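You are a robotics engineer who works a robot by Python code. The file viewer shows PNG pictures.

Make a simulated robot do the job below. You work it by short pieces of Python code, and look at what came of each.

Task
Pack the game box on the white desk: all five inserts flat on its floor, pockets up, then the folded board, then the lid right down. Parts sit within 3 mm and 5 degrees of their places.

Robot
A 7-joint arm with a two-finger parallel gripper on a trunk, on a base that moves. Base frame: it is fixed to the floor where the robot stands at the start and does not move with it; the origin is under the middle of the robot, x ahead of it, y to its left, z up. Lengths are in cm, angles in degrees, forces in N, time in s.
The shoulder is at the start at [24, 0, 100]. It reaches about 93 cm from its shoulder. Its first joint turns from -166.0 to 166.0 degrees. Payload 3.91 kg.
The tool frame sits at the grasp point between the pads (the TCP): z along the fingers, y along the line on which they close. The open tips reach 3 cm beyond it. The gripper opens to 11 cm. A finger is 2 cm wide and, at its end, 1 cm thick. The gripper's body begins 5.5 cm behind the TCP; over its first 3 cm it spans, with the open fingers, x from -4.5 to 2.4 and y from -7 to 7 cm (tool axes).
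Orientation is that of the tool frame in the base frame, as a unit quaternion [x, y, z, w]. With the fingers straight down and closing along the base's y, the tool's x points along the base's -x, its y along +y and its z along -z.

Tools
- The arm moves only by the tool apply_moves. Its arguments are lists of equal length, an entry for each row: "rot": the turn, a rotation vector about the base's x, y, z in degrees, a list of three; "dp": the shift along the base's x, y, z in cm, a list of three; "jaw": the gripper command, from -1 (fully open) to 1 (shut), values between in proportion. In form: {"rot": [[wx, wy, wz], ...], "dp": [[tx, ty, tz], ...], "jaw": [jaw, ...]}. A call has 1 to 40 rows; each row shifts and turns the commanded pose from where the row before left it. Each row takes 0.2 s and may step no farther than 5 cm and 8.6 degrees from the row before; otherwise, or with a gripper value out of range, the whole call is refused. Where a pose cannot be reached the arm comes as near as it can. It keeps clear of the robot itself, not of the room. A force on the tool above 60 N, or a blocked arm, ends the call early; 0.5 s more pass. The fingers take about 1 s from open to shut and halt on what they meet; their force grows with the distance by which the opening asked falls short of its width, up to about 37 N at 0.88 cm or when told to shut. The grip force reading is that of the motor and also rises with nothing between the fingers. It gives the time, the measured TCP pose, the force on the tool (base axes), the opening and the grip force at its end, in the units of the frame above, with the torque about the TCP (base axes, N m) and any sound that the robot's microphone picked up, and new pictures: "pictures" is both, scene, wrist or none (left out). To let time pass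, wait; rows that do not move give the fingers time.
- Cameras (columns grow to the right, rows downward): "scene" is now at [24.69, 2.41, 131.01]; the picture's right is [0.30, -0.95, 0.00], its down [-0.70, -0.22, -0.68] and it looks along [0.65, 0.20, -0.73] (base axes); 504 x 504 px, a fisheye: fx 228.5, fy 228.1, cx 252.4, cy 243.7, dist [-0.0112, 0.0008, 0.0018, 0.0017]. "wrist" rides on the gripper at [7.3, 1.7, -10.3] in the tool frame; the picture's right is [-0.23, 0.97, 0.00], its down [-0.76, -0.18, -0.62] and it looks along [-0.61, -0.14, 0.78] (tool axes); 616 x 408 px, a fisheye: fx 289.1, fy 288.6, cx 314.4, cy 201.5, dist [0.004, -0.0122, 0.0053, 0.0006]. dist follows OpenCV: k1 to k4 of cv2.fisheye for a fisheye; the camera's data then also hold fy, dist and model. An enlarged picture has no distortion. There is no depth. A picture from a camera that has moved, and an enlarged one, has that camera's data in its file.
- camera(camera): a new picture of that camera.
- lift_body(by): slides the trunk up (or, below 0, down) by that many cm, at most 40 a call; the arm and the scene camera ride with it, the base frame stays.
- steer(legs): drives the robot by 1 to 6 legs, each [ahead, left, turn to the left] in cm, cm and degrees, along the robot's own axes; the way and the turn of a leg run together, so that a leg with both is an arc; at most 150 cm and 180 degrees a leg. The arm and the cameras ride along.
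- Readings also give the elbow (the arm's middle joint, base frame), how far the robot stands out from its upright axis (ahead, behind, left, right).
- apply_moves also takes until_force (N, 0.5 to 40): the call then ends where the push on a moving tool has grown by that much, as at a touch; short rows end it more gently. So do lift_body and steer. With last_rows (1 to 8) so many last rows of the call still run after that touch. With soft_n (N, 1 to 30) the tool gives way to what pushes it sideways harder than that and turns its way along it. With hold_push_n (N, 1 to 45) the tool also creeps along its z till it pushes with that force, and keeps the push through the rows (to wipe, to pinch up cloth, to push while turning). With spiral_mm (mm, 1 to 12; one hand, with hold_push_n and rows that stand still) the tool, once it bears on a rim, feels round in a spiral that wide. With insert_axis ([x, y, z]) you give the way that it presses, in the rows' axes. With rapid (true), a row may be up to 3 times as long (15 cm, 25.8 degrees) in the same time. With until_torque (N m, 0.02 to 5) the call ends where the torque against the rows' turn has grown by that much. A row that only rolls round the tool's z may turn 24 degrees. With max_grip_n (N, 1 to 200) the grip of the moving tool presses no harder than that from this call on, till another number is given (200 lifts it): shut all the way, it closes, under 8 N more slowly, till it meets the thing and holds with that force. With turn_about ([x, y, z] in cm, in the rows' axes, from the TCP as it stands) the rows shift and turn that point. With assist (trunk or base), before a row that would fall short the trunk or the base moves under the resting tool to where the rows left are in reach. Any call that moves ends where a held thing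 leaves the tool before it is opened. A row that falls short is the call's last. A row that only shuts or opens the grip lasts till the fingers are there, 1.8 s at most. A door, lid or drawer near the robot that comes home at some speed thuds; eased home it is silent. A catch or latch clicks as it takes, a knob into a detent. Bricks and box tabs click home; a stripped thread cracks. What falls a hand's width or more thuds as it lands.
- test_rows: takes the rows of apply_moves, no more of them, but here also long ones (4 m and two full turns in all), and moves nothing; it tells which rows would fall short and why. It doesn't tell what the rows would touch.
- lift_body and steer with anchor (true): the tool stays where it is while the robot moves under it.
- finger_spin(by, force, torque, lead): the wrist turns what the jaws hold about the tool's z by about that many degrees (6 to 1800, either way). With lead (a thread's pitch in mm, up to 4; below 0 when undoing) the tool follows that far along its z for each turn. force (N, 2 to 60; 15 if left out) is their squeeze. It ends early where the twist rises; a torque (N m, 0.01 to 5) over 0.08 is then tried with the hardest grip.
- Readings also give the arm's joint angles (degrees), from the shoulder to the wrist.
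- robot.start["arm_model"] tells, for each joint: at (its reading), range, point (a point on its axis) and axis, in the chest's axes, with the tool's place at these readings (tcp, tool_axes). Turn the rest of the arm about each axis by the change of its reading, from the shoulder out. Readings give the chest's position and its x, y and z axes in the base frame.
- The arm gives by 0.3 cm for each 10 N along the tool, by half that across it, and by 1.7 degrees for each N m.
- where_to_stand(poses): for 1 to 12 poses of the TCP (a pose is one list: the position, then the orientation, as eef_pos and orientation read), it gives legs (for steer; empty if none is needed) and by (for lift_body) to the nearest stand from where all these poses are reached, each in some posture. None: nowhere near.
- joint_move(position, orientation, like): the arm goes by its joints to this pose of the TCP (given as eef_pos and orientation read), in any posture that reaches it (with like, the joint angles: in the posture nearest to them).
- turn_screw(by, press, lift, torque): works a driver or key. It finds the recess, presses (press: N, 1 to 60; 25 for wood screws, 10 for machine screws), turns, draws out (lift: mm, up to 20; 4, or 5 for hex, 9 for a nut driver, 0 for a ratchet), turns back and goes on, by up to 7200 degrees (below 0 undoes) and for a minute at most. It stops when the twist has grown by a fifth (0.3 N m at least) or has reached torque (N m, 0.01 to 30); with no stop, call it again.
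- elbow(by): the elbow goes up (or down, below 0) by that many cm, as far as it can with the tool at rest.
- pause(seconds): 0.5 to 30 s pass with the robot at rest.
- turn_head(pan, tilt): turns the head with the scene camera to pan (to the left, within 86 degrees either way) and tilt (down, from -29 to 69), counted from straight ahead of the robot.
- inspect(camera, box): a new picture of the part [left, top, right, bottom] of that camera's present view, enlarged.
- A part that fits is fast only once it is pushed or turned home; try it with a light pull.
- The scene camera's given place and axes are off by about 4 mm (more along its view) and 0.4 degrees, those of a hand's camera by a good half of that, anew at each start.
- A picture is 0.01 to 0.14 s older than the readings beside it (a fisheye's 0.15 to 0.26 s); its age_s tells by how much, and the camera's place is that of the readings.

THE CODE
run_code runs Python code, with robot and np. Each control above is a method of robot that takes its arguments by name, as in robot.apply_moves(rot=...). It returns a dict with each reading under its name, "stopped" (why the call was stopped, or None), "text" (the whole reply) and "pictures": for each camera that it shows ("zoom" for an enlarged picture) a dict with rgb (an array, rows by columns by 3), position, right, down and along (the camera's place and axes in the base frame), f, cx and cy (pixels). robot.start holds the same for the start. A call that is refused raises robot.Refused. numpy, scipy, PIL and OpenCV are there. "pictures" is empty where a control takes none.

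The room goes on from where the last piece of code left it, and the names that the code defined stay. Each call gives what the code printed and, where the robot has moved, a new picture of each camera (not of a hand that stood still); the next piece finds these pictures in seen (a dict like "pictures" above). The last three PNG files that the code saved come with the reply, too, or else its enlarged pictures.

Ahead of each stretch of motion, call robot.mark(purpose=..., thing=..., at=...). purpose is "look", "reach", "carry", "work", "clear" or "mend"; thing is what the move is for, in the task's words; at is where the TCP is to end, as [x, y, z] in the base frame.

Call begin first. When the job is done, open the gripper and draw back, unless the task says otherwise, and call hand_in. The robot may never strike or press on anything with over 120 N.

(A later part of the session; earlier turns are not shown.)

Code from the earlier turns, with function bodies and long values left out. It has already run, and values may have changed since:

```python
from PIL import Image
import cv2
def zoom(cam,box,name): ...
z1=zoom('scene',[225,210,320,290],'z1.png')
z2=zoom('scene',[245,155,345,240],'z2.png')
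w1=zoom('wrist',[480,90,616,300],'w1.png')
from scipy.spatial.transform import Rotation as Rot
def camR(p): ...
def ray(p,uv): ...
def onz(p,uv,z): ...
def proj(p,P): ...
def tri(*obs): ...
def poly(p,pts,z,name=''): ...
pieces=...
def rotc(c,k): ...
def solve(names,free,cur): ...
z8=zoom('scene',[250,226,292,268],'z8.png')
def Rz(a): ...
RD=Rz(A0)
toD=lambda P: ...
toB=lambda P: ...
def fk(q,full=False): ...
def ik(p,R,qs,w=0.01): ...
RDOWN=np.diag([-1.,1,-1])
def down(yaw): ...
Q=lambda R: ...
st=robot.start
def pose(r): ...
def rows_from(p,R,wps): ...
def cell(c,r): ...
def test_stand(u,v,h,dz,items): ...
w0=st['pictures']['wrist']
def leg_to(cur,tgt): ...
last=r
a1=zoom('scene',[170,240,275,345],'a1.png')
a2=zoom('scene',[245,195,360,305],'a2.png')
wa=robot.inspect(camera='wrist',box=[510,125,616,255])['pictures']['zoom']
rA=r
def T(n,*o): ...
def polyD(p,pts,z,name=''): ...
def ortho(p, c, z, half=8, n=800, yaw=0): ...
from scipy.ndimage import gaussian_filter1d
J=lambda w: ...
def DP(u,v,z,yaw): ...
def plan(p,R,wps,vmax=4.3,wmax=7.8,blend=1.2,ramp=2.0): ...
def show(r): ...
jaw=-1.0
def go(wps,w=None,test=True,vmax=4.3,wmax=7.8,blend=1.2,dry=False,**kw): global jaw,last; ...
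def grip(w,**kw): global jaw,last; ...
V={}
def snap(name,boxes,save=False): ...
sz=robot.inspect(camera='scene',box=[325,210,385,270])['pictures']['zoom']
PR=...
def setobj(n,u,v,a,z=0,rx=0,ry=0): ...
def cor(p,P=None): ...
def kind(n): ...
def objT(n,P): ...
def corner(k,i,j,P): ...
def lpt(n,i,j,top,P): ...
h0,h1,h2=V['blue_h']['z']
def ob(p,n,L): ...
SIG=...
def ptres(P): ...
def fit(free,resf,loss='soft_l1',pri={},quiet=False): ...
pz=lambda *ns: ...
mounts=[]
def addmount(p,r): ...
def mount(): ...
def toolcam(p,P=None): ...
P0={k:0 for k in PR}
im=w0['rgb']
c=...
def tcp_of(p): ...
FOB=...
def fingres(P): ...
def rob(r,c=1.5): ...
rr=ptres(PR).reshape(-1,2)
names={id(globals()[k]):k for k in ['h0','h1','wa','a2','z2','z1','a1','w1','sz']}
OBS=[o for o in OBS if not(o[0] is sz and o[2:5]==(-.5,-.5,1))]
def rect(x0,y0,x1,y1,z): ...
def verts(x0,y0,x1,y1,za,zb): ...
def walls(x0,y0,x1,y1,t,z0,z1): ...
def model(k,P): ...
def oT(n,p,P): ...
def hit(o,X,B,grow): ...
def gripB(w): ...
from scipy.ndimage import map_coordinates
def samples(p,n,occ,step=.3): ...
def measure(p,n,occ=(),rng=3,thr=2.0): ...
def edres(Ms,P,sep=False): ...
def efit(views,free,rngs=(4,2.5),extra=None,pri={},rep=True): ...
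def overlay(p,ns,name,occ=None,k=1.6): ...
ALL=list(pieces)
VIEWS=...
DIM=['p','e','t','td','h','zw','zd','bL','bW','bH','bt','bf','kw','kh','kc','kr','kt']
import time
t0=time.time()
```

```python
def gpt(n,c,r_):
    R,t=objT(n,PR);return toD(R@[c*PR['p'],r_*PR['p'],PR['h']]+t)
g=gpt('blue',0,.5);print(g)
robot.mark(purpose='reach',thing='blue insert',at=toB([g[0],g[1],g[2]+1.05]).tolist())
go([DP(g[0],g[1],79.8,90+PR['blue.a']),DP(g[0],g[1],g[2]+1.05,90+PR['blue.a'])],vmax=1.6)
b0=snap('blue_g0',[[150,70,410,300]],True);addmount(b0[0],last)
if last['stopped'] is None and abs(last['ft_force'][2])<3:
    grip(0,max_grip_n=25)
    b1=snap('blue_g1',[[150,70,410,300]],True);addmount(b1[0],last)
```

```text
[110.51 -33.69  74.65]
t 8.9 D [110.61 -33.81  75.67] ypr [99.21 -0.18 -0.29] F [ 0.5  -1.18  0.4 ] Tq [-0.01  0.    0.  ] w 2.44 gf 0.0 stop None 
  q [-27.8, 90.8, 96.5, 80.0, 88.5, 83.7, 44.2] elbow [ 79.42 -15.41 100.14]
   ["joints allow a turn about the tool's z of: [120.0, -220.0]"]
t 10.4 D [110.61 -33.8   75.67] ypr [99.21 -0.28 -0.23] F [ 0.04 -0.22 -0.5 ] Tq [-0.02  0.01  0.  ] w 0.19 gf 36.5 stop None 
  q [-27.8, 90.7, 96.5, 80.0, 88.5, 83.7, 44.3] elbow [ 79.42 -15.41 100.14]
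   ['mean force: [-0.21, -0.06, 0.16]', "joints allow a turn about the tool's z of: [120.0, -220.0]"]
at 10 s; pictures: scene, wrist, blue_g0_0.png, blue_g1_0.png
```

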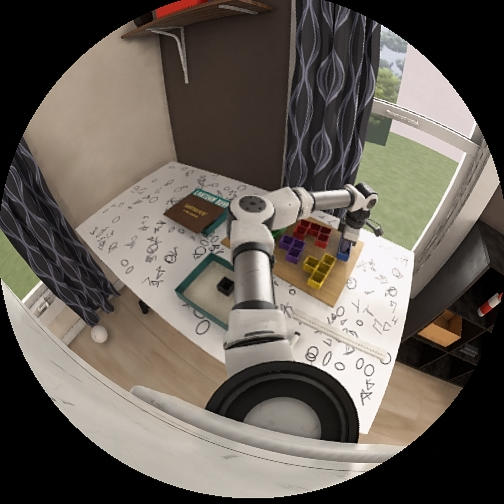

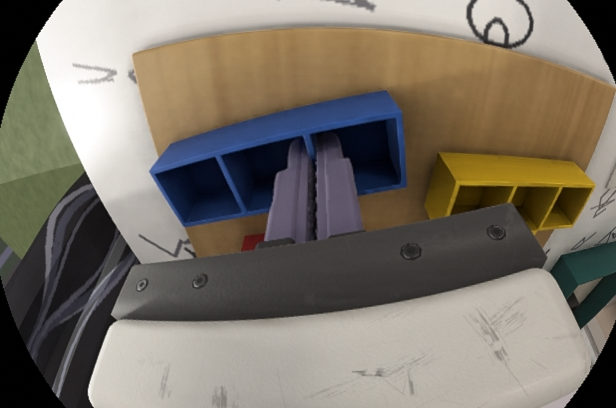

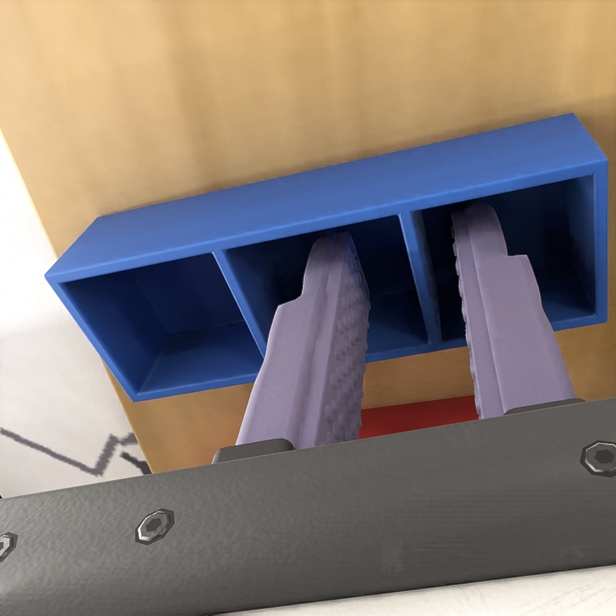

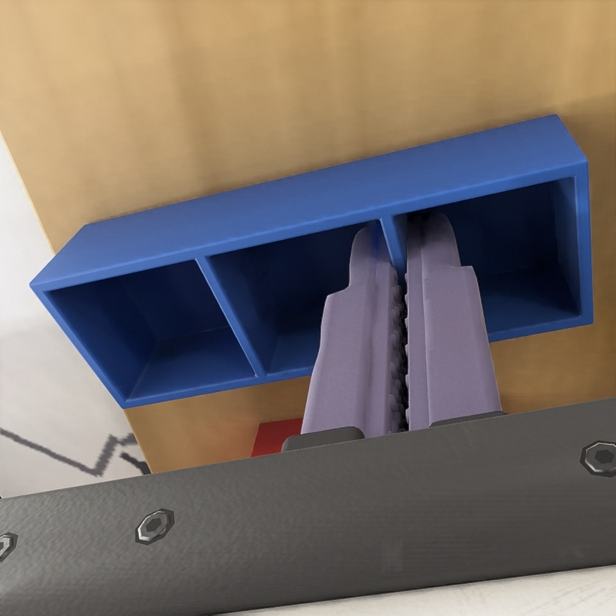

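```python
def tshow(p):
    t,R=tcp_of(p);print('tcp from cam',toD(t),Rot.from_matrix(RD.T@R@RDOWN.T).as_euler('ZYX',degrees=True))
for p in (h0,b0[0],b1[0]): tshow(p)
print(np.array([m[0] for m in mounts]));print(np.array([Rot.from_matrix(m[1]@mount()[1].T).as_rotvec(degrees=True) for m in mounts]))
six=lambda n:[n+x for x in('.u','.v','.a','.z','.rx','.ry')]
PR.update(p=4.2,e=0.09,t=.25,td=.25,h=3.0)
def pfit(p,n,L,free):
    def res(P):
        R,t=oT(n,p,P);k=kind(n);q=cor(p,P)
        def lp(i,j,top):
            if k=='box': return np.array([i*P['bL']/2,j*P['bW']/2,top*P['bH']])
            if k in('lid','board'): return np.array([i*P[k+'L']/2,j*P[k+'W']/2,top*P[k+'H']])
            return np.r_[corner(k,i,j,P),top*P['h']]
        return np.concatenate([proj(q,R@lp(i,j,top)+t)[0]-[u,v] for i,j,top,u,v in L])
    return fit(free,res,loss='linear',quiet=True)
setobj('blue_a',PR['blue.u'],PR['blue.v'],PR['blue.a'],71.72)
efit([(h0,['blue_a'],[])],six('blue_a'),rngs=(5,3,2))
pfit(b0[0],'blue_a',[(.5,-.5,1,607,160),(.5,2.5,1,44,276),(-.5,2.5,1,134,402),(-.5,-.5,1,608,322),(.5,-.5,0,573,113),(.5,2.5,0,99,216)],six('blue_a'))
efit([(b0[0],['blue_a'],[])],six('blue_a')+['e','t','td','h'],rngs=(4,3,2))
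pfit(b1[0],'blue_a',[(.5,-.5,1,588,161),(.5,2.5,1,29,286),(-.5,2.5,1,123,408),(-.5,-.5,1,594,324),(.5,-.5,0,557,114),(.5,2.5,0,86,224)],six('blue_a'))
efit([(b1[0],['blue_a'],[])],six('blue_a')+['e','t','td','h'],rngs=(4,3,2))
overlay(b1[0],['blue_a'],'o1.png')
efit([(h0,['blue_a'],[])],six('blue_a'),rngs=(1,)) if 0 else None
setobj('yellow_a',PR['yellow.u'],PR['yellow.v'],PR['yellow.a'],71.72)
pfit(h1,'yellow_a',[o[2:5]+tuple(o[5]) for o in OBS if o[0] is h1 and o[1]=='yellow'],six('yellow_a'))
efit([(h1,['yellow_a'],[])],six('yellow_a'),rngs=(3,2))
overlay(h1,['yellow_a'],'o2.png')
```

```text
tcp from cam [110.01 -34.84  82.47] [95.91  0.31 -0.06]
tcp from cam [110.59 -33.73  75.66] [99.12 -0.27 -0.22]
tcp from cam [110.59 -33.73  75.66] [99.1  -0.25 -0.15]
[[  7.32   1.77 -10.23]
 [  7.33   1.73 -10.2 ]
 [  7.43   1.7  -10.38]
 [  7.25   1.75 -10.24]
 [  7.23   1.73 -10.25]]
[[ 0.12 -0.01 -0.2 ]
 [-0.03  0.04 -0.02]
 [ 0.05  0.03  0.03]
 [-0.07 -0.08  0.09]
 [-0.08  0.03  0.1 ]]
rms 0.25 256
blue_a.u 108.429(0.013), blue_a.v -34.073(0.019), blue_a.a 8.838(0.114), blue_a.z 71.780(0.043), blue_a.rx -0.115(0.198), blue_a.ry -0.137(0.281)
[('blue_a', 256, 0.37)]
rms 0.23 244
blue_a.u 108.187(0.010), blue_a.v -34.359(0.028), blue_a.a 8.182(0.100), blue_a.z 71.863(0.054), blue_a.rx -0.735(0.365), blue_a.ry 0.184(0.196), e 0.087(0.016), t 0.229(0.008), td 0.259(0.017), h 2.946(0.050)
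[('blue_a', 244, 0.27)]
rms 0.25 245
blue_a.u 108.555(0.011), blue_a.v -34.370(0.026), blue_a.a 8.950(0.109), blue_a.z 71.935(0.054), blue_a.rx -0.577(0.349), blue_a.ry 0.051(0.208), e 0.098(0.015), t 0.231(0.009), td 0.240(0.021), h 2.962(0.050)
[('blue_a', 245, 0.32)]
rms 0.28 337
yellow_a.u 93.720(0.030), yellow_a.v -25.918(0.019), yellow_a.a -2.658(0.117), yellow_a.z 71.567(0.031), yellow_a.rx -0.555(0.203), yellow_a.ry -0.517(0.194)
[('yellow_a', 337, 0.5)]
at 10 s; pictures: o1.png, o2.png
```

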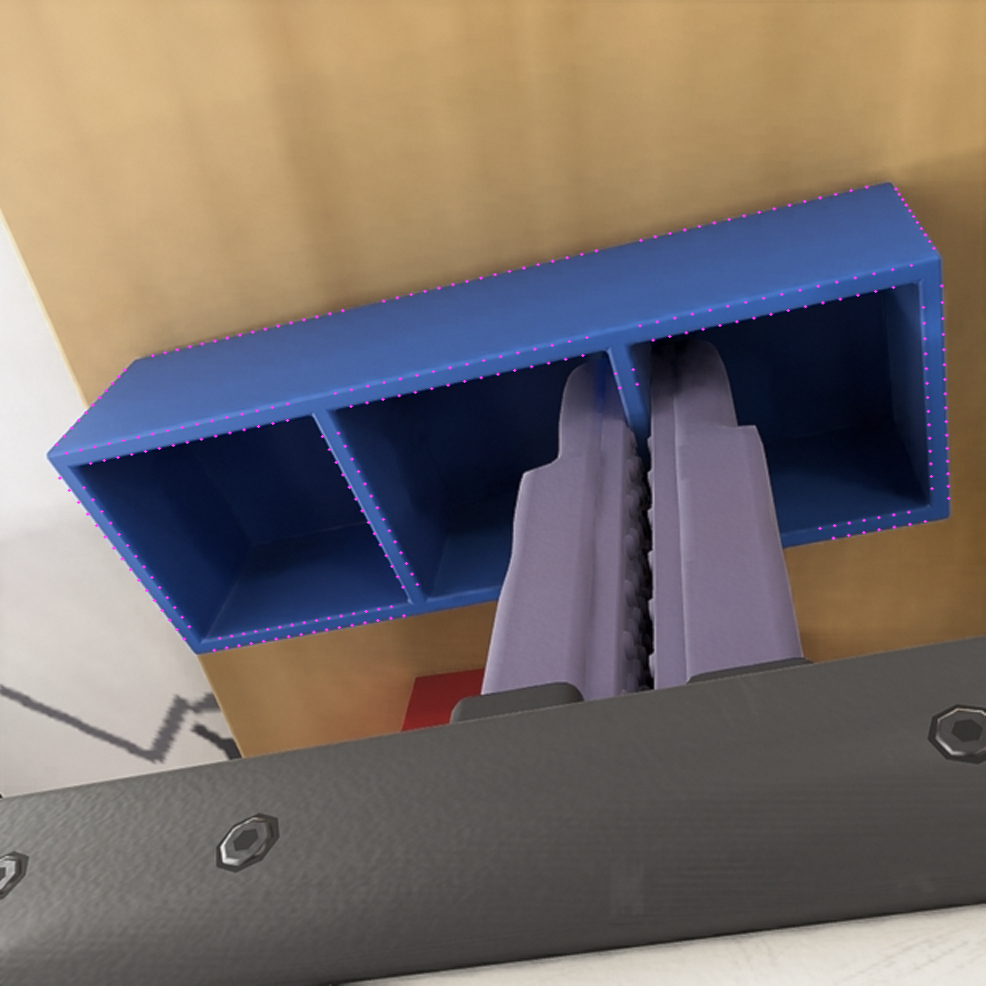

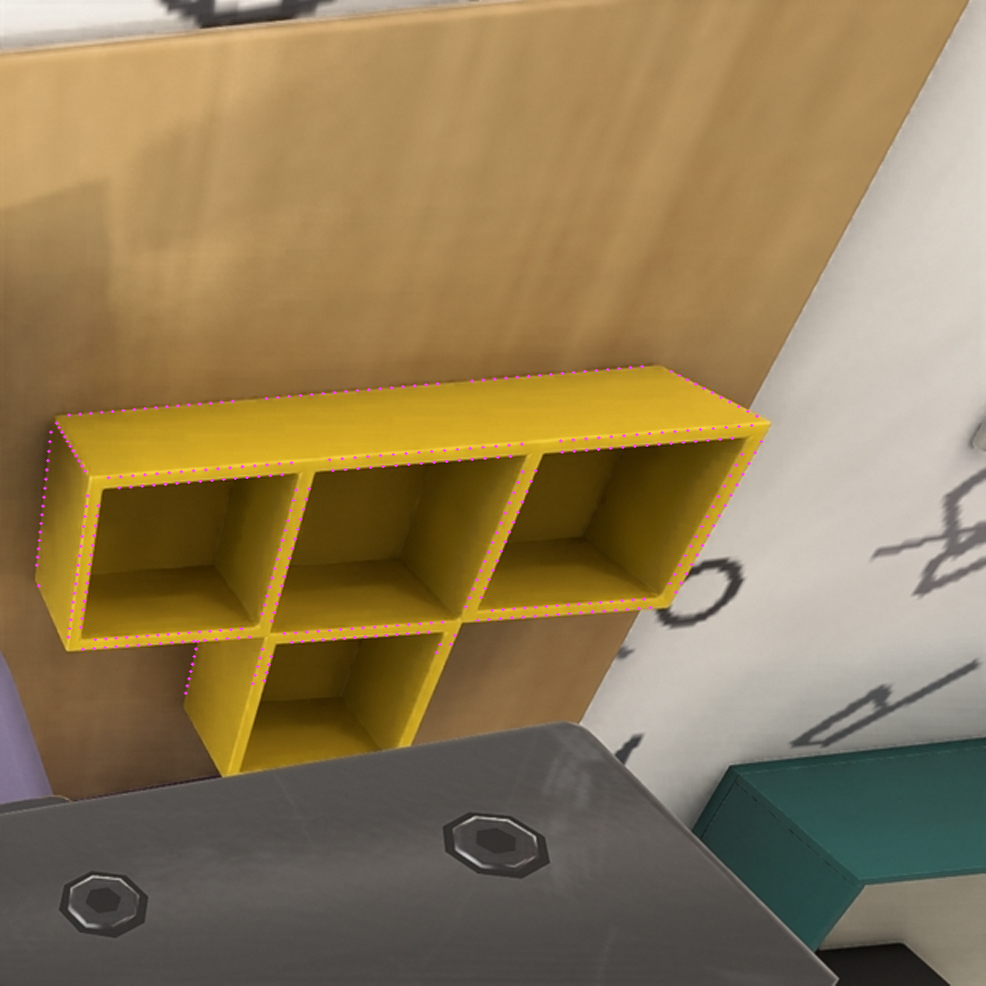

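```python
y1=snap('blue_g2',[[420,120,600,250]],True)[0]
print([round(PR[k],3) for k in six('yellow_a')])
PR['yellow_a.u']-=.2;PR['yellow_a.v']-=.15
efit([(y1,['yellow_a'],[])],pz('yellow_a')+['yellow_a.z'],rngs=(7,5,3,2))
efit([(y1,['yellow_a'],[])],six('yellow_a'),rngs=(3,2))
overlay(y1,['yellow_a'],'o2.png')
for k in ('blue_h','blue_g0'):
    r=V[k]['r'];p,R=fk(np.array(r['joint angles']));C=np.array(r['chest axes']).T
    print(toD(C@p+r['chest position']),toD(r['eef_pos']),r['chest position'],r['chest axes'],r['robot x, y, heading'])
A=ortho(cor(V['blue_h']['full']),(105,-42),70.6,20);B=ortho(cor(V['blue_g0']['full']),(105,-42),70.6,20)
Image.fromarray(np.dstack([A[...,1],B[...,1],B[...,1]])).save('o1.png')
sz2=robot.inspect(camera='scene',box=[325,210,385,270])['pictures']['zoom'];sz2['kind']='s'
Image.fromarray(np.dstack([sz['rgb'][...,1],sz2['rgb'][...,1],sz2['rgb'][...,1]])).save('o3.png');print(sz['position'],sz2['position'],a2['position'])
```

```text
[np.float64(93.72), np.float64(-25.918), np.float64(-2.658), np.float64(71.567), np.float64(-0.555), np.float64(-0.517)]
rms 0.23 113
yellow_a.u 93.531(0.032), yellow_a.v -25.926(0.022), yellow_a.a -3.712(0.107), yellow_a.z 71.657(0.029)
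[('yellow_a', 113, 0.34)]
rms 0.11 110
yellow_a.u 93.388(0.088), yellow_a.v -25.889(0.032), yellow_a.a -3.371(0.238), yellow_a.z 71.520(0.074), yellow_a.rx -1.243(0.364), yellow_a.ry 0.137(0.379)
[('yellow_a', 110, 0.13)]
[109.82 -34.73  82.48] [110.04 -34.84  82.5 ] [50.61, -27.41, 100.03] [[0.8545, 0.5194, 0.0001], [-0.5194, 0.8545, -0.0001], [-0.0001, 0.0, 1.0]] [38.81, -35.08, 31.1]
[110.45 -33.71  75.83] [110.61 -33.81  75.67] [50.62, -27.41, 100.03] [[0.8545, 0.5194, 0.0001], [-0.5194, 0.8545, 0.0], [-0.0001, 0.0, 1.0]] [38.81, -35.08, 31.1]
[ 58.65 -19.83 131.  ] [ 58.66 -19.83 131.  ] [ 58.64 -19.8  131.01]
at 10 s; pictures: o2.png, o1.png, o3.png
```

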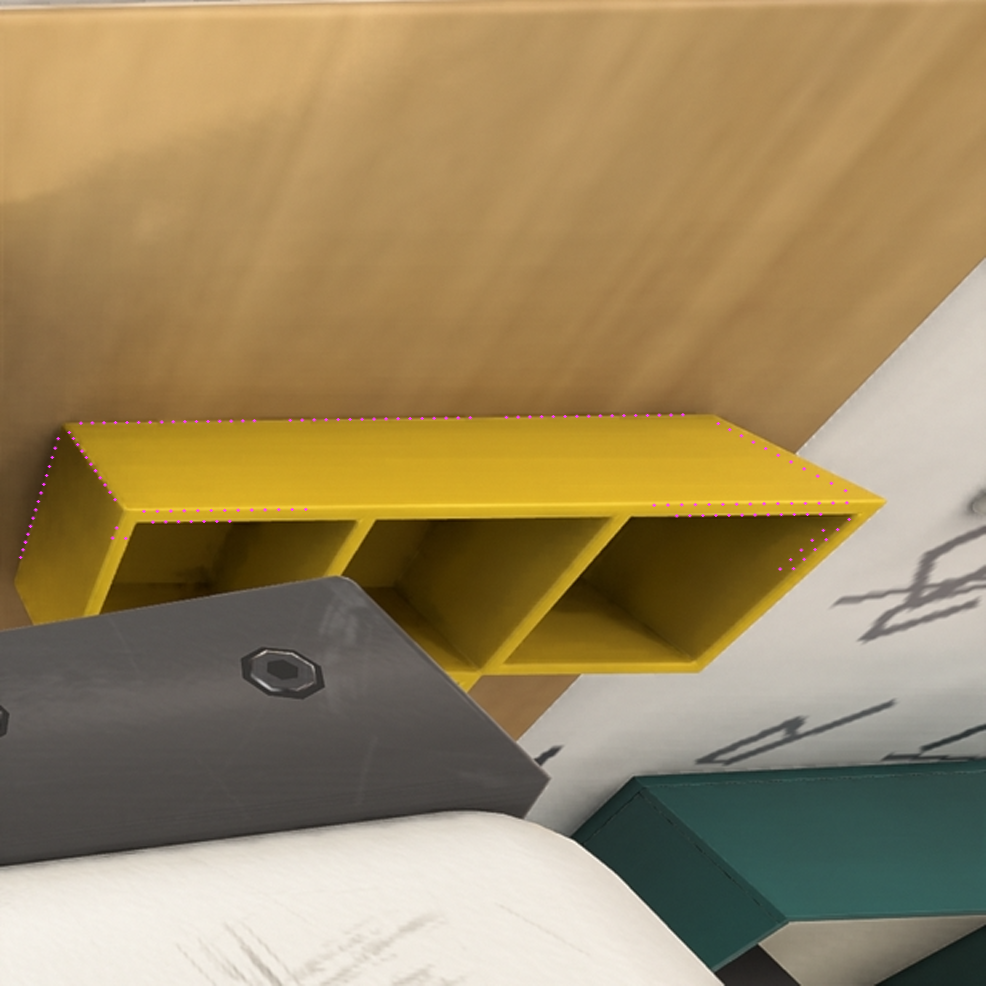

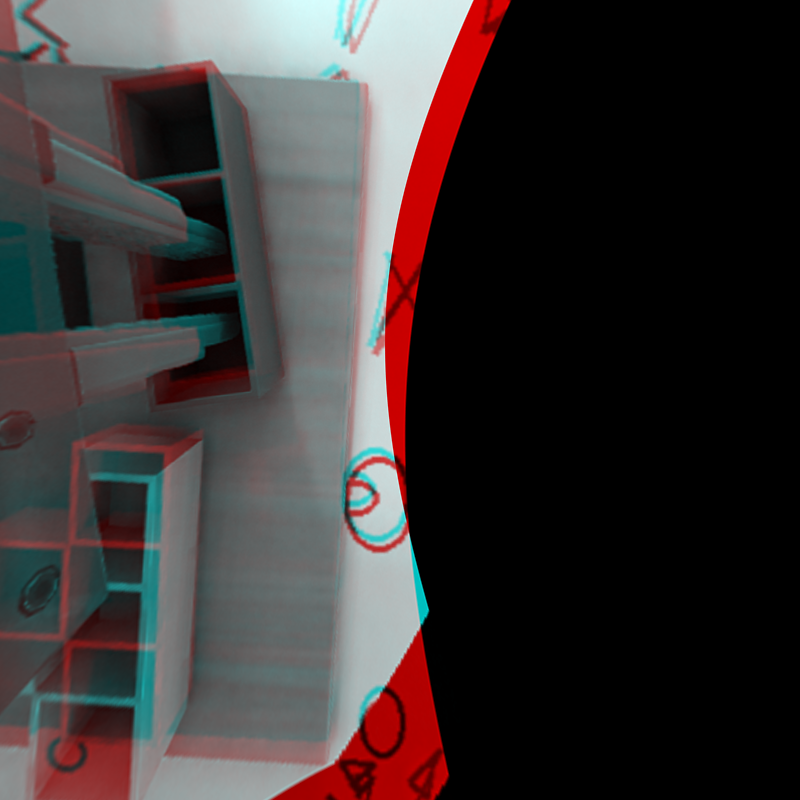

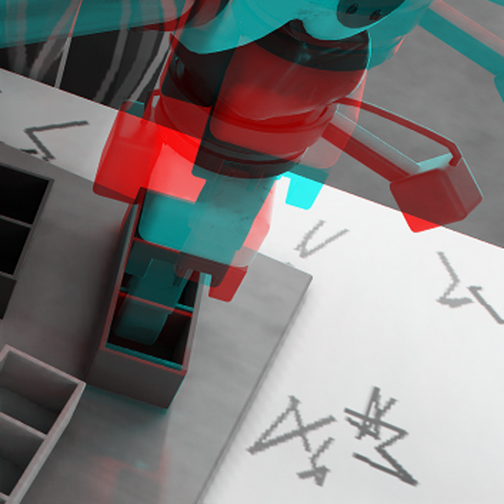

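```python
def gripB(w):
    B=[(-4.7,-7.1,-8,2.45,7.1,-5.4),(-4.5,-5.5,-11,3.2,5.5,-7.3)]
    for s in(-1,1):
        for y1,z0,z1,x in((1.0,-6,3.1,1.1),(1.5,-6,1.,1.3),(1.7,-6,-2,1.35)):
            ys=sorted([s*(w/2-.08),s*(w/2+y1)]);B.append((-x,ys[0],z0,x,ys[1],z1))
    return np.array(B)
def cur():
    p=robot.camera(camera='wrist')['pictures']['wrist'];return tcp_of(p)
def go(wps,w=None,test=True,vmax=4.3,wmax=7.8,blend=1.2,dry=False,settle=1,**kw):
    global last,jaw
    if w is not None and not dry: jaw=J(w)
    dp,rot=plan(*cur(),wps,vmax,wmax,blend)
    if test or dry:
        t=robot.test_rows(dp=dp,rot=rot,jaw=[jaw]*len(dp))['text']
        if dry: print(len(dp),t);return
        if 'every row' not in t: raise RuntimeError(t)
    dp+=[[0,0,0]]*settle;rot+=[[0,0,0]]*settle
    last=robot.apply_moves(dp=dp,rot=rot,jaw=[jaw]*len(dp),**kw);show(last)
    addmount(robot.camera(camera='wrist')['pictures']['wrist'],last);return last
def bcell(c,r_,z=0):
    R,t=objT('box',PR);return toD(R@[(c-2)*PR['p'],(r_-1.5)*PR['p'],z]+t)
c=bcell(1.5,3);p=toD(cur()[0])
robot.mark(purpose='carry',thing='blue insert',at=toB([c[0],c[1],74.8]).tolist())
go([DP(p[0],p[1],82,99.1)+(2.2,),DP(c[0],c[1],81,180+PR['box.a']),DP(c[0],c[1],80,180+PR['box.a'])+(1.5,)])
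```

```text
t 14.0 D [81.21 -6.48 80.63] ypr [179.26   0.2    0.26] F [-0.6   0.07 -0.4 ] Tq [-0.   -0.01  0.04] w 0.0 gf 29.0 stop stopped in row 16: the held thing left the tool; the commanded pose is now the measured one 
  q [-89.0, 97.0, 92.4, 117.4, 84.7, 84.5, -11.8] elbow [ 45.48  -2.45 104.42]
   ["joints allow a turn about the tool's z of: [180.0, -160.0]", 'stopped in row 16: the held thing left the tool; the commanded pose is now the measured one']
at 14 s; pictures: scene, wrist
```

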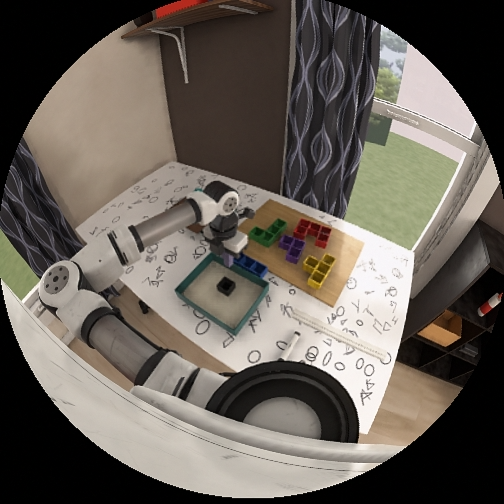

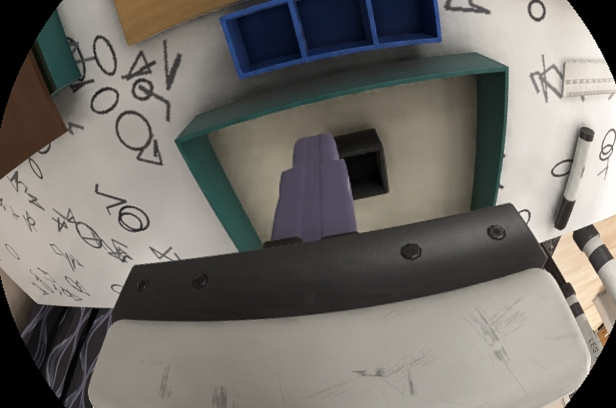

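```python
print(last['text'])
d=snap('drop',[[200,0,460,140],[165,30,525,260]],True)
s1=zoom('scene',[170,225,290,345],'s1.png');s1['kind']='s'
s2=robot.inspect(camera='scene',box=[245,195,360,305])['pictures']['zoom'];s2['kind']='s'
overlay(s1,['box','green'],'s1.png')
```

```text
t: 14.0
eef_pos: [79.91, 15.88, 80.63]
orientation: [0.991, 0.131, 0.002, 0.002]
ft_force: [-0.6, -0.1, -0.4]
torque: [0.0, -0.01, 0.04]
width: 0.0
grasp_force: 29.0
joint angles: [-89.0, 97.0, 92.4, 117.4, 84.7, 84.5, -11.8]
elbow: [44.43, 10.03, 104.42]
joints allow a turn about the tool's z of: [180.0, -160.0]
trunk travel left (down, up): [-51.4, 16.8]
robot x, y, heading: [38.81, -35.08, 31.1]
stands out: [70.7, 34.0, 42.5, 34.0]
chest position: [50.62, -27.41, 99.99]
chest axes: [[0.8546, 0.5194, 0.0], [-0.5194, 0.8546, 0.0], [0.0, 0.0, 1.0]]
head pan, tilt: [17.4, 46.9]
stopped in row 16: the held thing left the tool; the commanded pose is now the measured one
s1.png (504, 504, 3) {'position': array([ 58.67, -19.83, 130.96]), 'right': array([ 0.75, -0.66,  0.  ]), 'down': array([-0.48, -0.55, -0.68]), 'along': array([ 0.45,  0.51, -0.73]), 'f': 857.1, 'cx': 350.1, 'cy': 73.6, 'age_s': 0.183}
at 14 s; pictures: drop_0.png, drop_1.png, s1.png
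```

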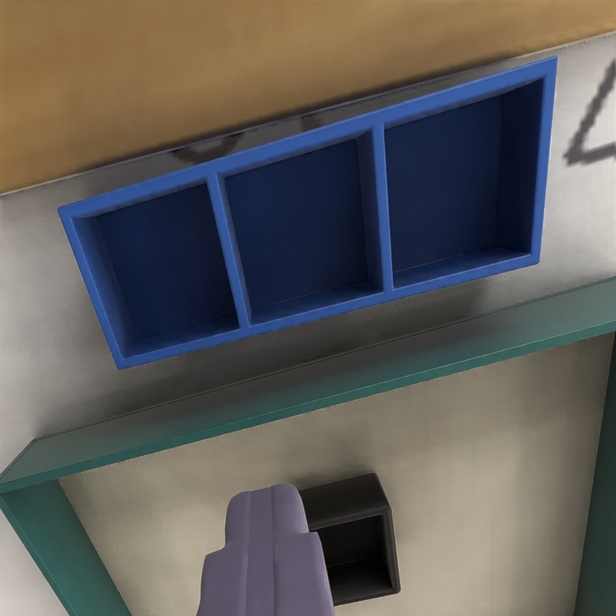

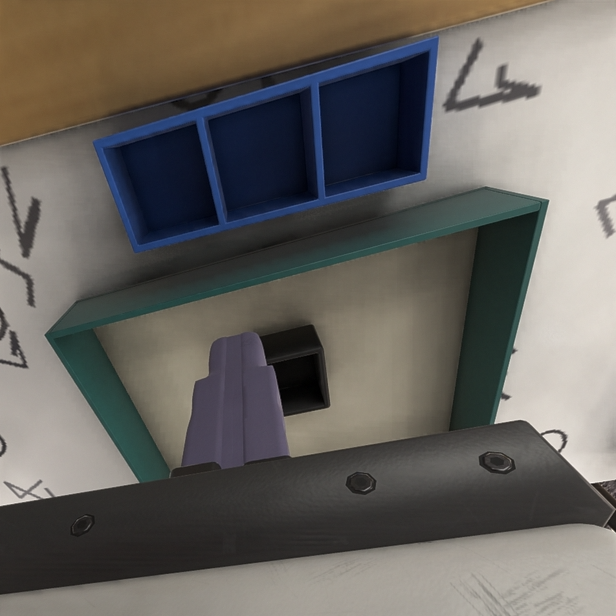

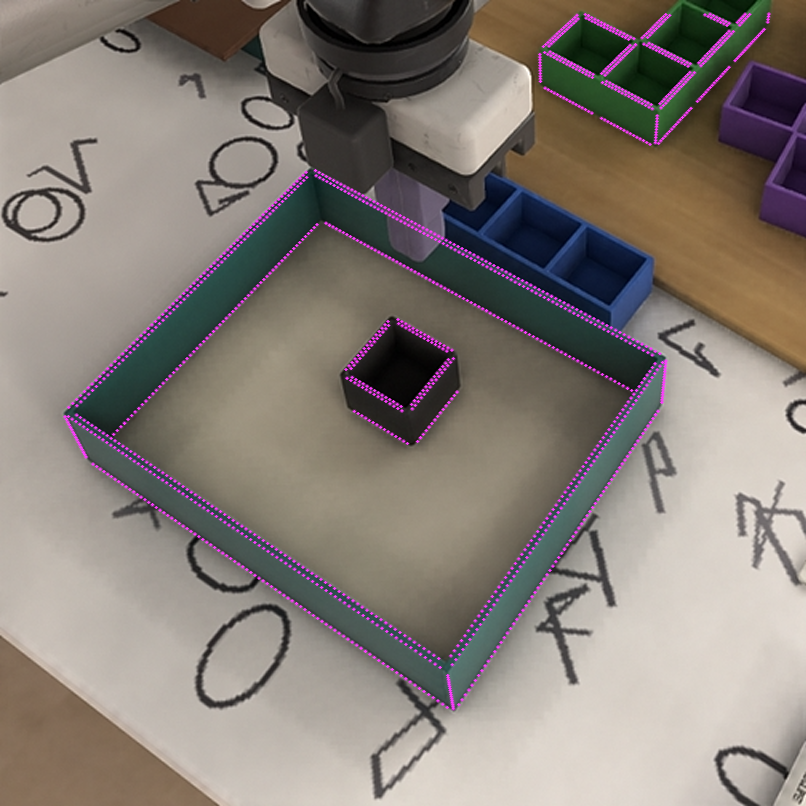

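```python
PR.update(e=0.09,t=.235,td=.245,h=3.0)
setobj('blue_a',87,-13,88,70.7)
pfit(d[0],'blue_a',[(.5,-.5,1,557,56),(.5,2.5,1,57,207),(-.5,2.5,1,118,370),(-.5,-.5,1,540,263)],pz('blue_a')+['blue_a.z'])
pfit(d[1],'box',[(-1,1,1,45,335),(1,1,1,549,199),(1,1,0,486,186),(-1,1,0,80,301)],pz('box')+['zd'])
efit([(d[0],['blue_a','box'],['box']),(d[1],['blue_a','box'],['box'])],six('blue_a')+pz('box')+['box.rx','box.ry','zd','bH','bt','bf','kw','kh','kc','kr','kt'],rngs=(4,3,2))
overlay(d[1],['blue_a','box'],'o1.png')
```

```text
rms 0.24 1362
blue_a.u 87.175(0.049), blue_a.v -13.223(0.011), blue_a.a 88.490(0.060), blue_a.z 70.964(0.023), blue_a.rx -0.169(0.981), blue_a.ry -0.400(0.287), box.u 74.636(0.015), box.v -8.458(0.013), box.a 0.436(0.065), box.rx 0.141(0.210), box.ry 0.105(0.162), zd 70.872(0.051), bH 4.429(0.060), bt 0.288(0.008), bf 0.429(0.058), kw 3.746(0.046), kh 3.740(0.089), kc 0.116(0.033), kr 2.262(0.041), kt -0.000(0.019)
[('blue_a', 246, 0.73), ('box', 356, 0.12), ('blue_a', 246, 0.52), ('box', 514, 0.2)]
at 14 s; pictures: o1.png
```

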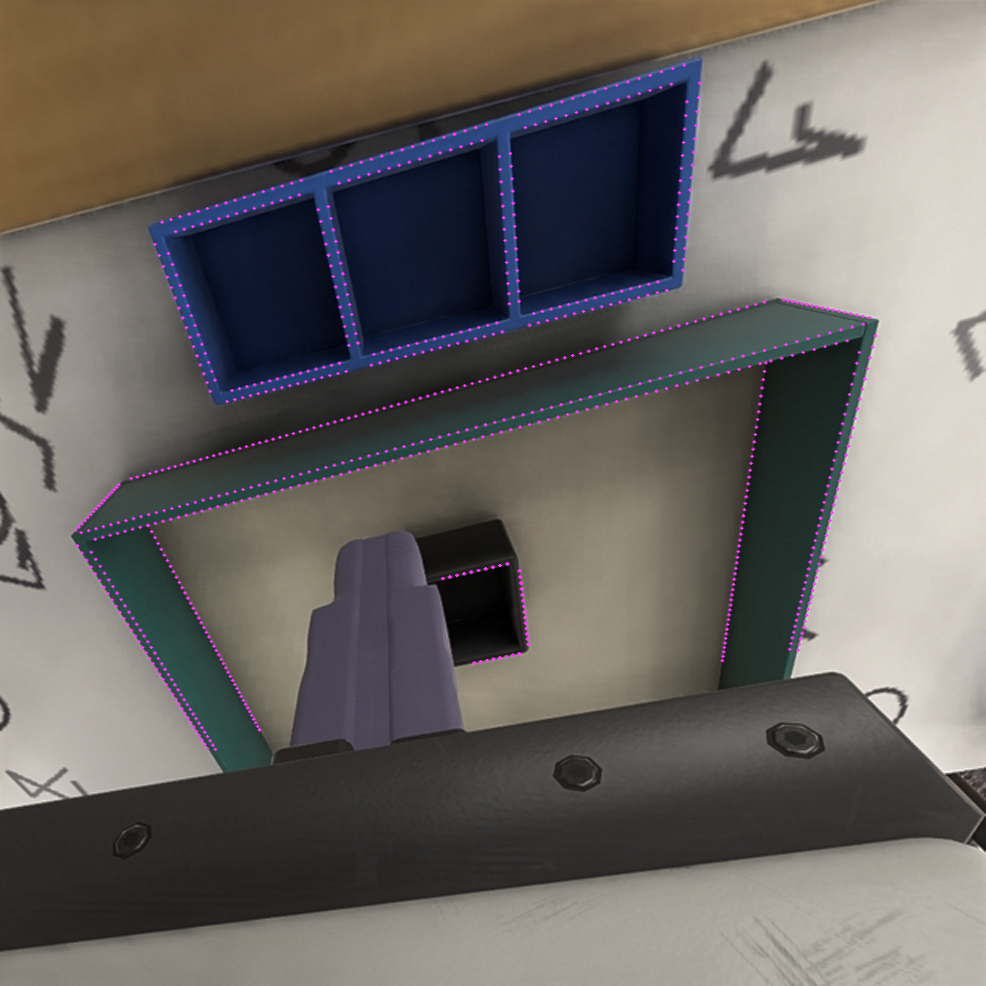

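```python
PR.update(kw=4.0,kh=3.4,kc=0,kr=2.1,kt=.2);PR['box.rx']=PR['box.ry']=0
g=gpt('blue_a',0,1);print(g);ya=90+PR['blue_a.a']
robot.mark(purpose='mend',thing='blue insert',at=toB([g[0],g[1],g[2]+1]).tolist())
go([DP(g[0],g[1],79,ya)],w=6.4,vmax=2,max_grip_n=200,settle=0)
assert last['width']>6
go([DP(g[0],g[1],g[2]+.95,ya)],vmax=1.6)
c0=snap('blue_g3',[[180,60,470,260],[60,150,260,330],[400,90,600,260]],False);tshow(c0[0])
efit([(c0[0],['blue_a'],['box'])],six('blue_a'),rngs=(6,4,2))
overlay(c0[0],['blue_a','box'],'o1.png')
```

```text
[87.28 -9.05 73.99]
t 15.6 D [87.31 -8.78 79.04] ypr [178.45  -0.44  -0.17] F [-0.75 -0.83 -0.2 ] Tq [ 0.   -0.02 -0.01] w 6.39 gf 0.1 stop None 
  q [-78.1, 96.0, 94.8, 111.4, 86.2, 83.8, -15.7] elbow [ 52.3   -1.54 103.52]
   ["joints allow a turn about the tool's z of: [180.0, -160.0]"]
t 16.8 D [87.45 -9.35 75.08] ypr [178.45   0.36  -0.07] F [0.11 0.38 0.2 ] Tq [-0.03 -0.02  0.  ] w 6.39 gf 0.1 stop None 
  q [-77.7, 93.1, 98.8, 111.9, 90.5, 80.4, -16.9] elbow [ 52.63  -1.55 101.61]
   ["joints allow a turn about the tool's z of: [180.0, -150.0]"]
tcp from cam [87.45 -9.36 75.1 ] [178.37   0.33  -0.09]
rms 0.35 162
blue_a.u 87.057(0.021), blue_a.v -13.244(0.015), blue_a.a 87.344(0.190), blue_a.z 70.819(0.033), blue_a.rx -0.738(0.273), blue_a.ry -2.440(0.371)
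[('blue_a', 162, 0.52)]
at 17 s; pictures: scene, wrist, o1.png
```

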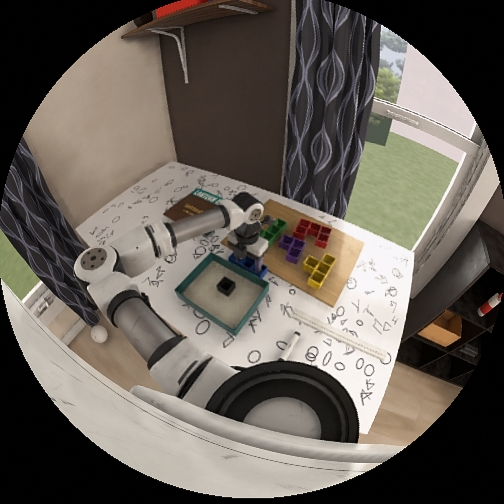

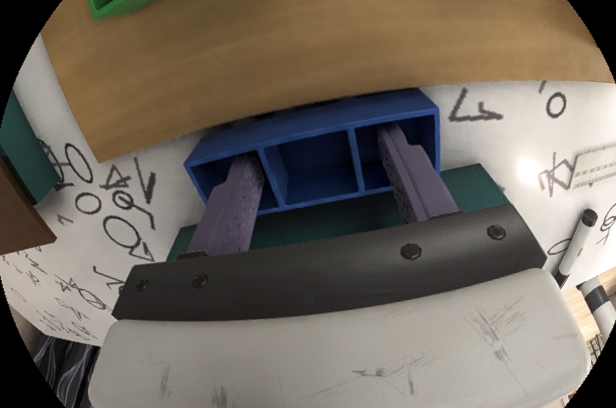

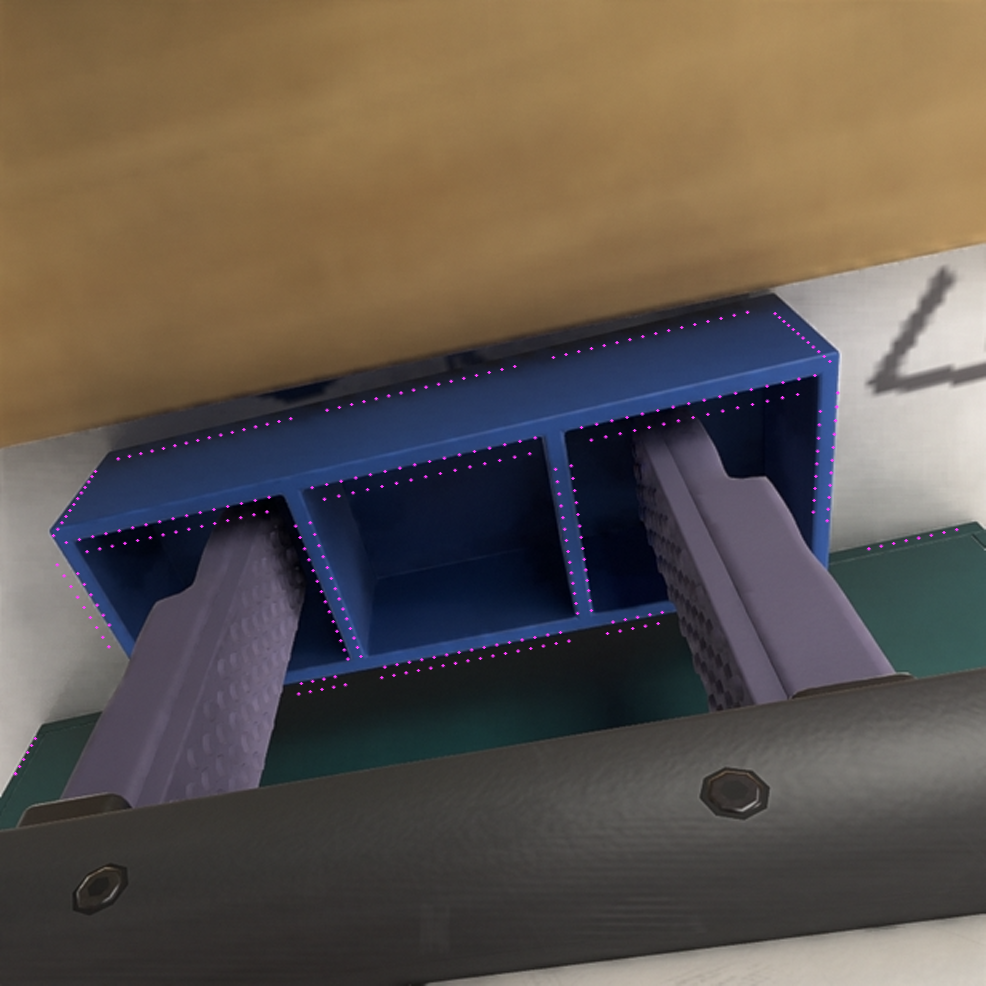

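```python
pfit(c0[0],'blue_a',[(.5,-.5,1,839/1.6,352/1.6),(.5,2.5,1,50/1.6,531/1.6),(.5,-.5,0,772/1.6,293/1.6),(.5,2.5,0,108/1.6,453/1.6)],pz('blue_a')+['blue_a.z']) if PR.update({'blue_a.rx':0,'blue_a.ry':0}) is None else 0
efit([(c0[0],['blue_a'],['box'])],six('blue_a'),rngs=(3,2))
grip(0)
c1=snap('blue_g4',[[180,60,470,260]],True);tshow(c1[0])
```

```text
rms 0.26 247
blue_a.u 87.275(0.015), blue_a.v -13.349(0.010), blue_a.a 88.342(0.130), blue_a.z 70.847(0.028), blue_a.rx -0.350(0.190), blue_a.ry -0.277(0.276)
[('blue_a', 247, 0.22)]
t 18.2 D [87.45 -9.35 75.11] ypr [178.45   0.36  -0.07] F [-0.07  0.12  0.  ] Tq [-0.    0.03  0.  ] w 4.4 gf 36.5 stop None 
  q [-77.7, 93.2, 98.7, 111.9, 90.5, 80.5, -16.9] elbow [ 52.63  -1.55 101.61]
   ['mean force: [0.01, 0.06, -0.01]', "joints allow a turn about the tool's z of: [180.0, -150.0]"]
tcp from cam [87.45 -9.36 75.13] [178.38   0.34  -0.07]
at 18 s; pictures: scene, wrist, blue_g4_0.png
```

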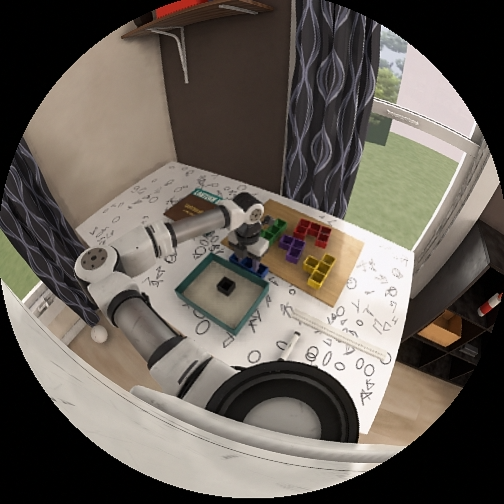

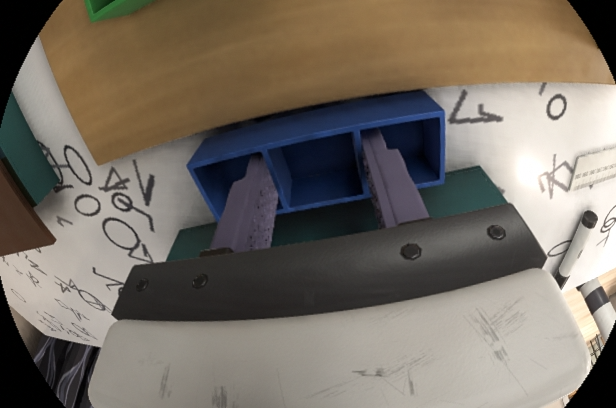

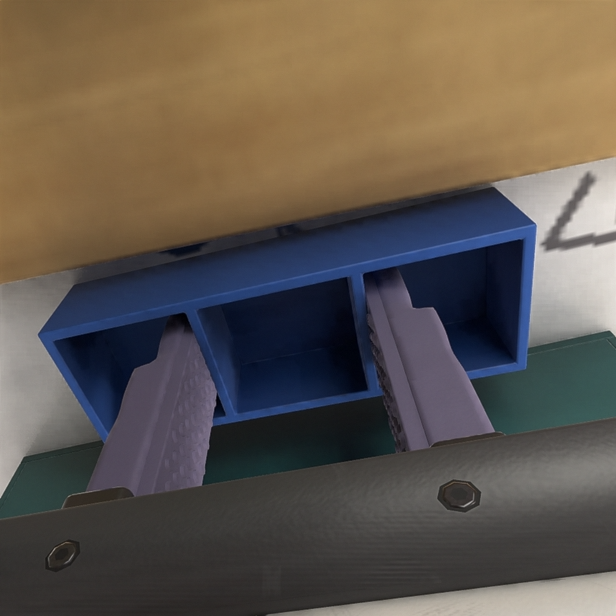

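```python
MM=np.array([[0,1,0],[-1,0,0],[0,0,1.]])
def set_from(n,R,t):
    e=Rot.from_matrix(RD.T@R@MM.T).as_euler('ZYX',degrees=True);d_=toD(t);setobj(n,d_[0],d_[1],e[0],d_[2],e[2],e[1])
def to_held(src,p,gc=None):
    R,t=objT(src,PR);tp,Rt=tcp_of(p);M=Rt@RDOWN@RD.T;n=kind(src)+'_held'
    if gc is not None:
        x=R@[gc[0]*PR['p'],gc[1]*PR['p'],2]+t;t=t-Rt[:,1]*((x-tp)@Rt[:,1])
    set_from(n,M.T@R,M.T@(t-tp));return n
to_held('blue_a',c1[0],(0,1))
CAL=[(d[0],['blue_a','box'],['box']),(d[1],['blue_a','box'],['box']),(c0[0],['blue_a','box'],['box','blue_a']),(c0[2],['box'],['box','blue_a']),(c1[0],['blue_held'],[])]
PR['blue_a.rx']=PR['blue_a.ry']=0
efit(CAL+[(s1,['box'],[])],list(SIG)[:12]+['fx','fd','fz']+pz('blue_a','box')+['blue_a.z']+six('blue_held')+['e','t','td','h','zd','bL','bW','bH','bt','bf','kw','kh'],rngs=(4,3,2),extra=lambda P:np.r_[fingres(P),(P['blue_a.z']-P['zd'])/.01,(P['bL']-P['bW']-4.2)/.01])
overlay(d[1],['blue_a','box'],'o1.png');overlay(c1[0],['blue_held','box'],'o2.png');overlay(s1,['box'],'o3.png')
```

```text
rms 0.28 2529
w0 -0.190(0.029), w1 0.254(0.043), w2 0.072(0.057), w3 0.090(0.086), w4 0.030(0.110), w5 0.158(0.055), s0 0.014(0.130), s1 -0.085(0.165), s2 0.354(0.129), s3 -0.596(0.130), s4 -0.588(0.104), s5 -0.472(0.084), fx 0.917(0.027), fd 0.087(0.009), fz 2.997(0.047), blue_a.u 87.385(0.036), blue_a.v -13.302(0.011), blue_a.a 88.767(0.100), box.u 74.681(0.047), box.v -8.518(0.024), box.a 0.722(0.082), blue_a.z 70.775(0.065), blue_held.u -0.106(0.041), blue_held.v 4.154(0.016), blue_held.a -89.325(0.181), blue_held.z -4.097(0.074), blue_held.rx -0.749(0.333), blue_held.ry 0.180(0.359), e 0.164(0.004), t 0.093(0.007), td 0.340(0.012), h 2.944(0.028), zd 70.778(0.065), bL 21.806(0.042), bW 17.602(0.041), bH 4.482(0.026), bt 0.284(0.007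), bf 0.454(0.033), kw 4.045(0.023), kh 3.506(0.037)
[('blue_a', 161, 0.47), ('box', 358, 0.2), ('blue_a', 200, 0.63), ('box', 511, 0.22), ('blue_a', 174, 0.54), ('box', 13, 0.17), ('box', 18, 1.48), ('blue_held', 153, 0.6), ('box', 912, 0.24)]
at 18 s; pictures: o1.png, o2.png, o3.png
```

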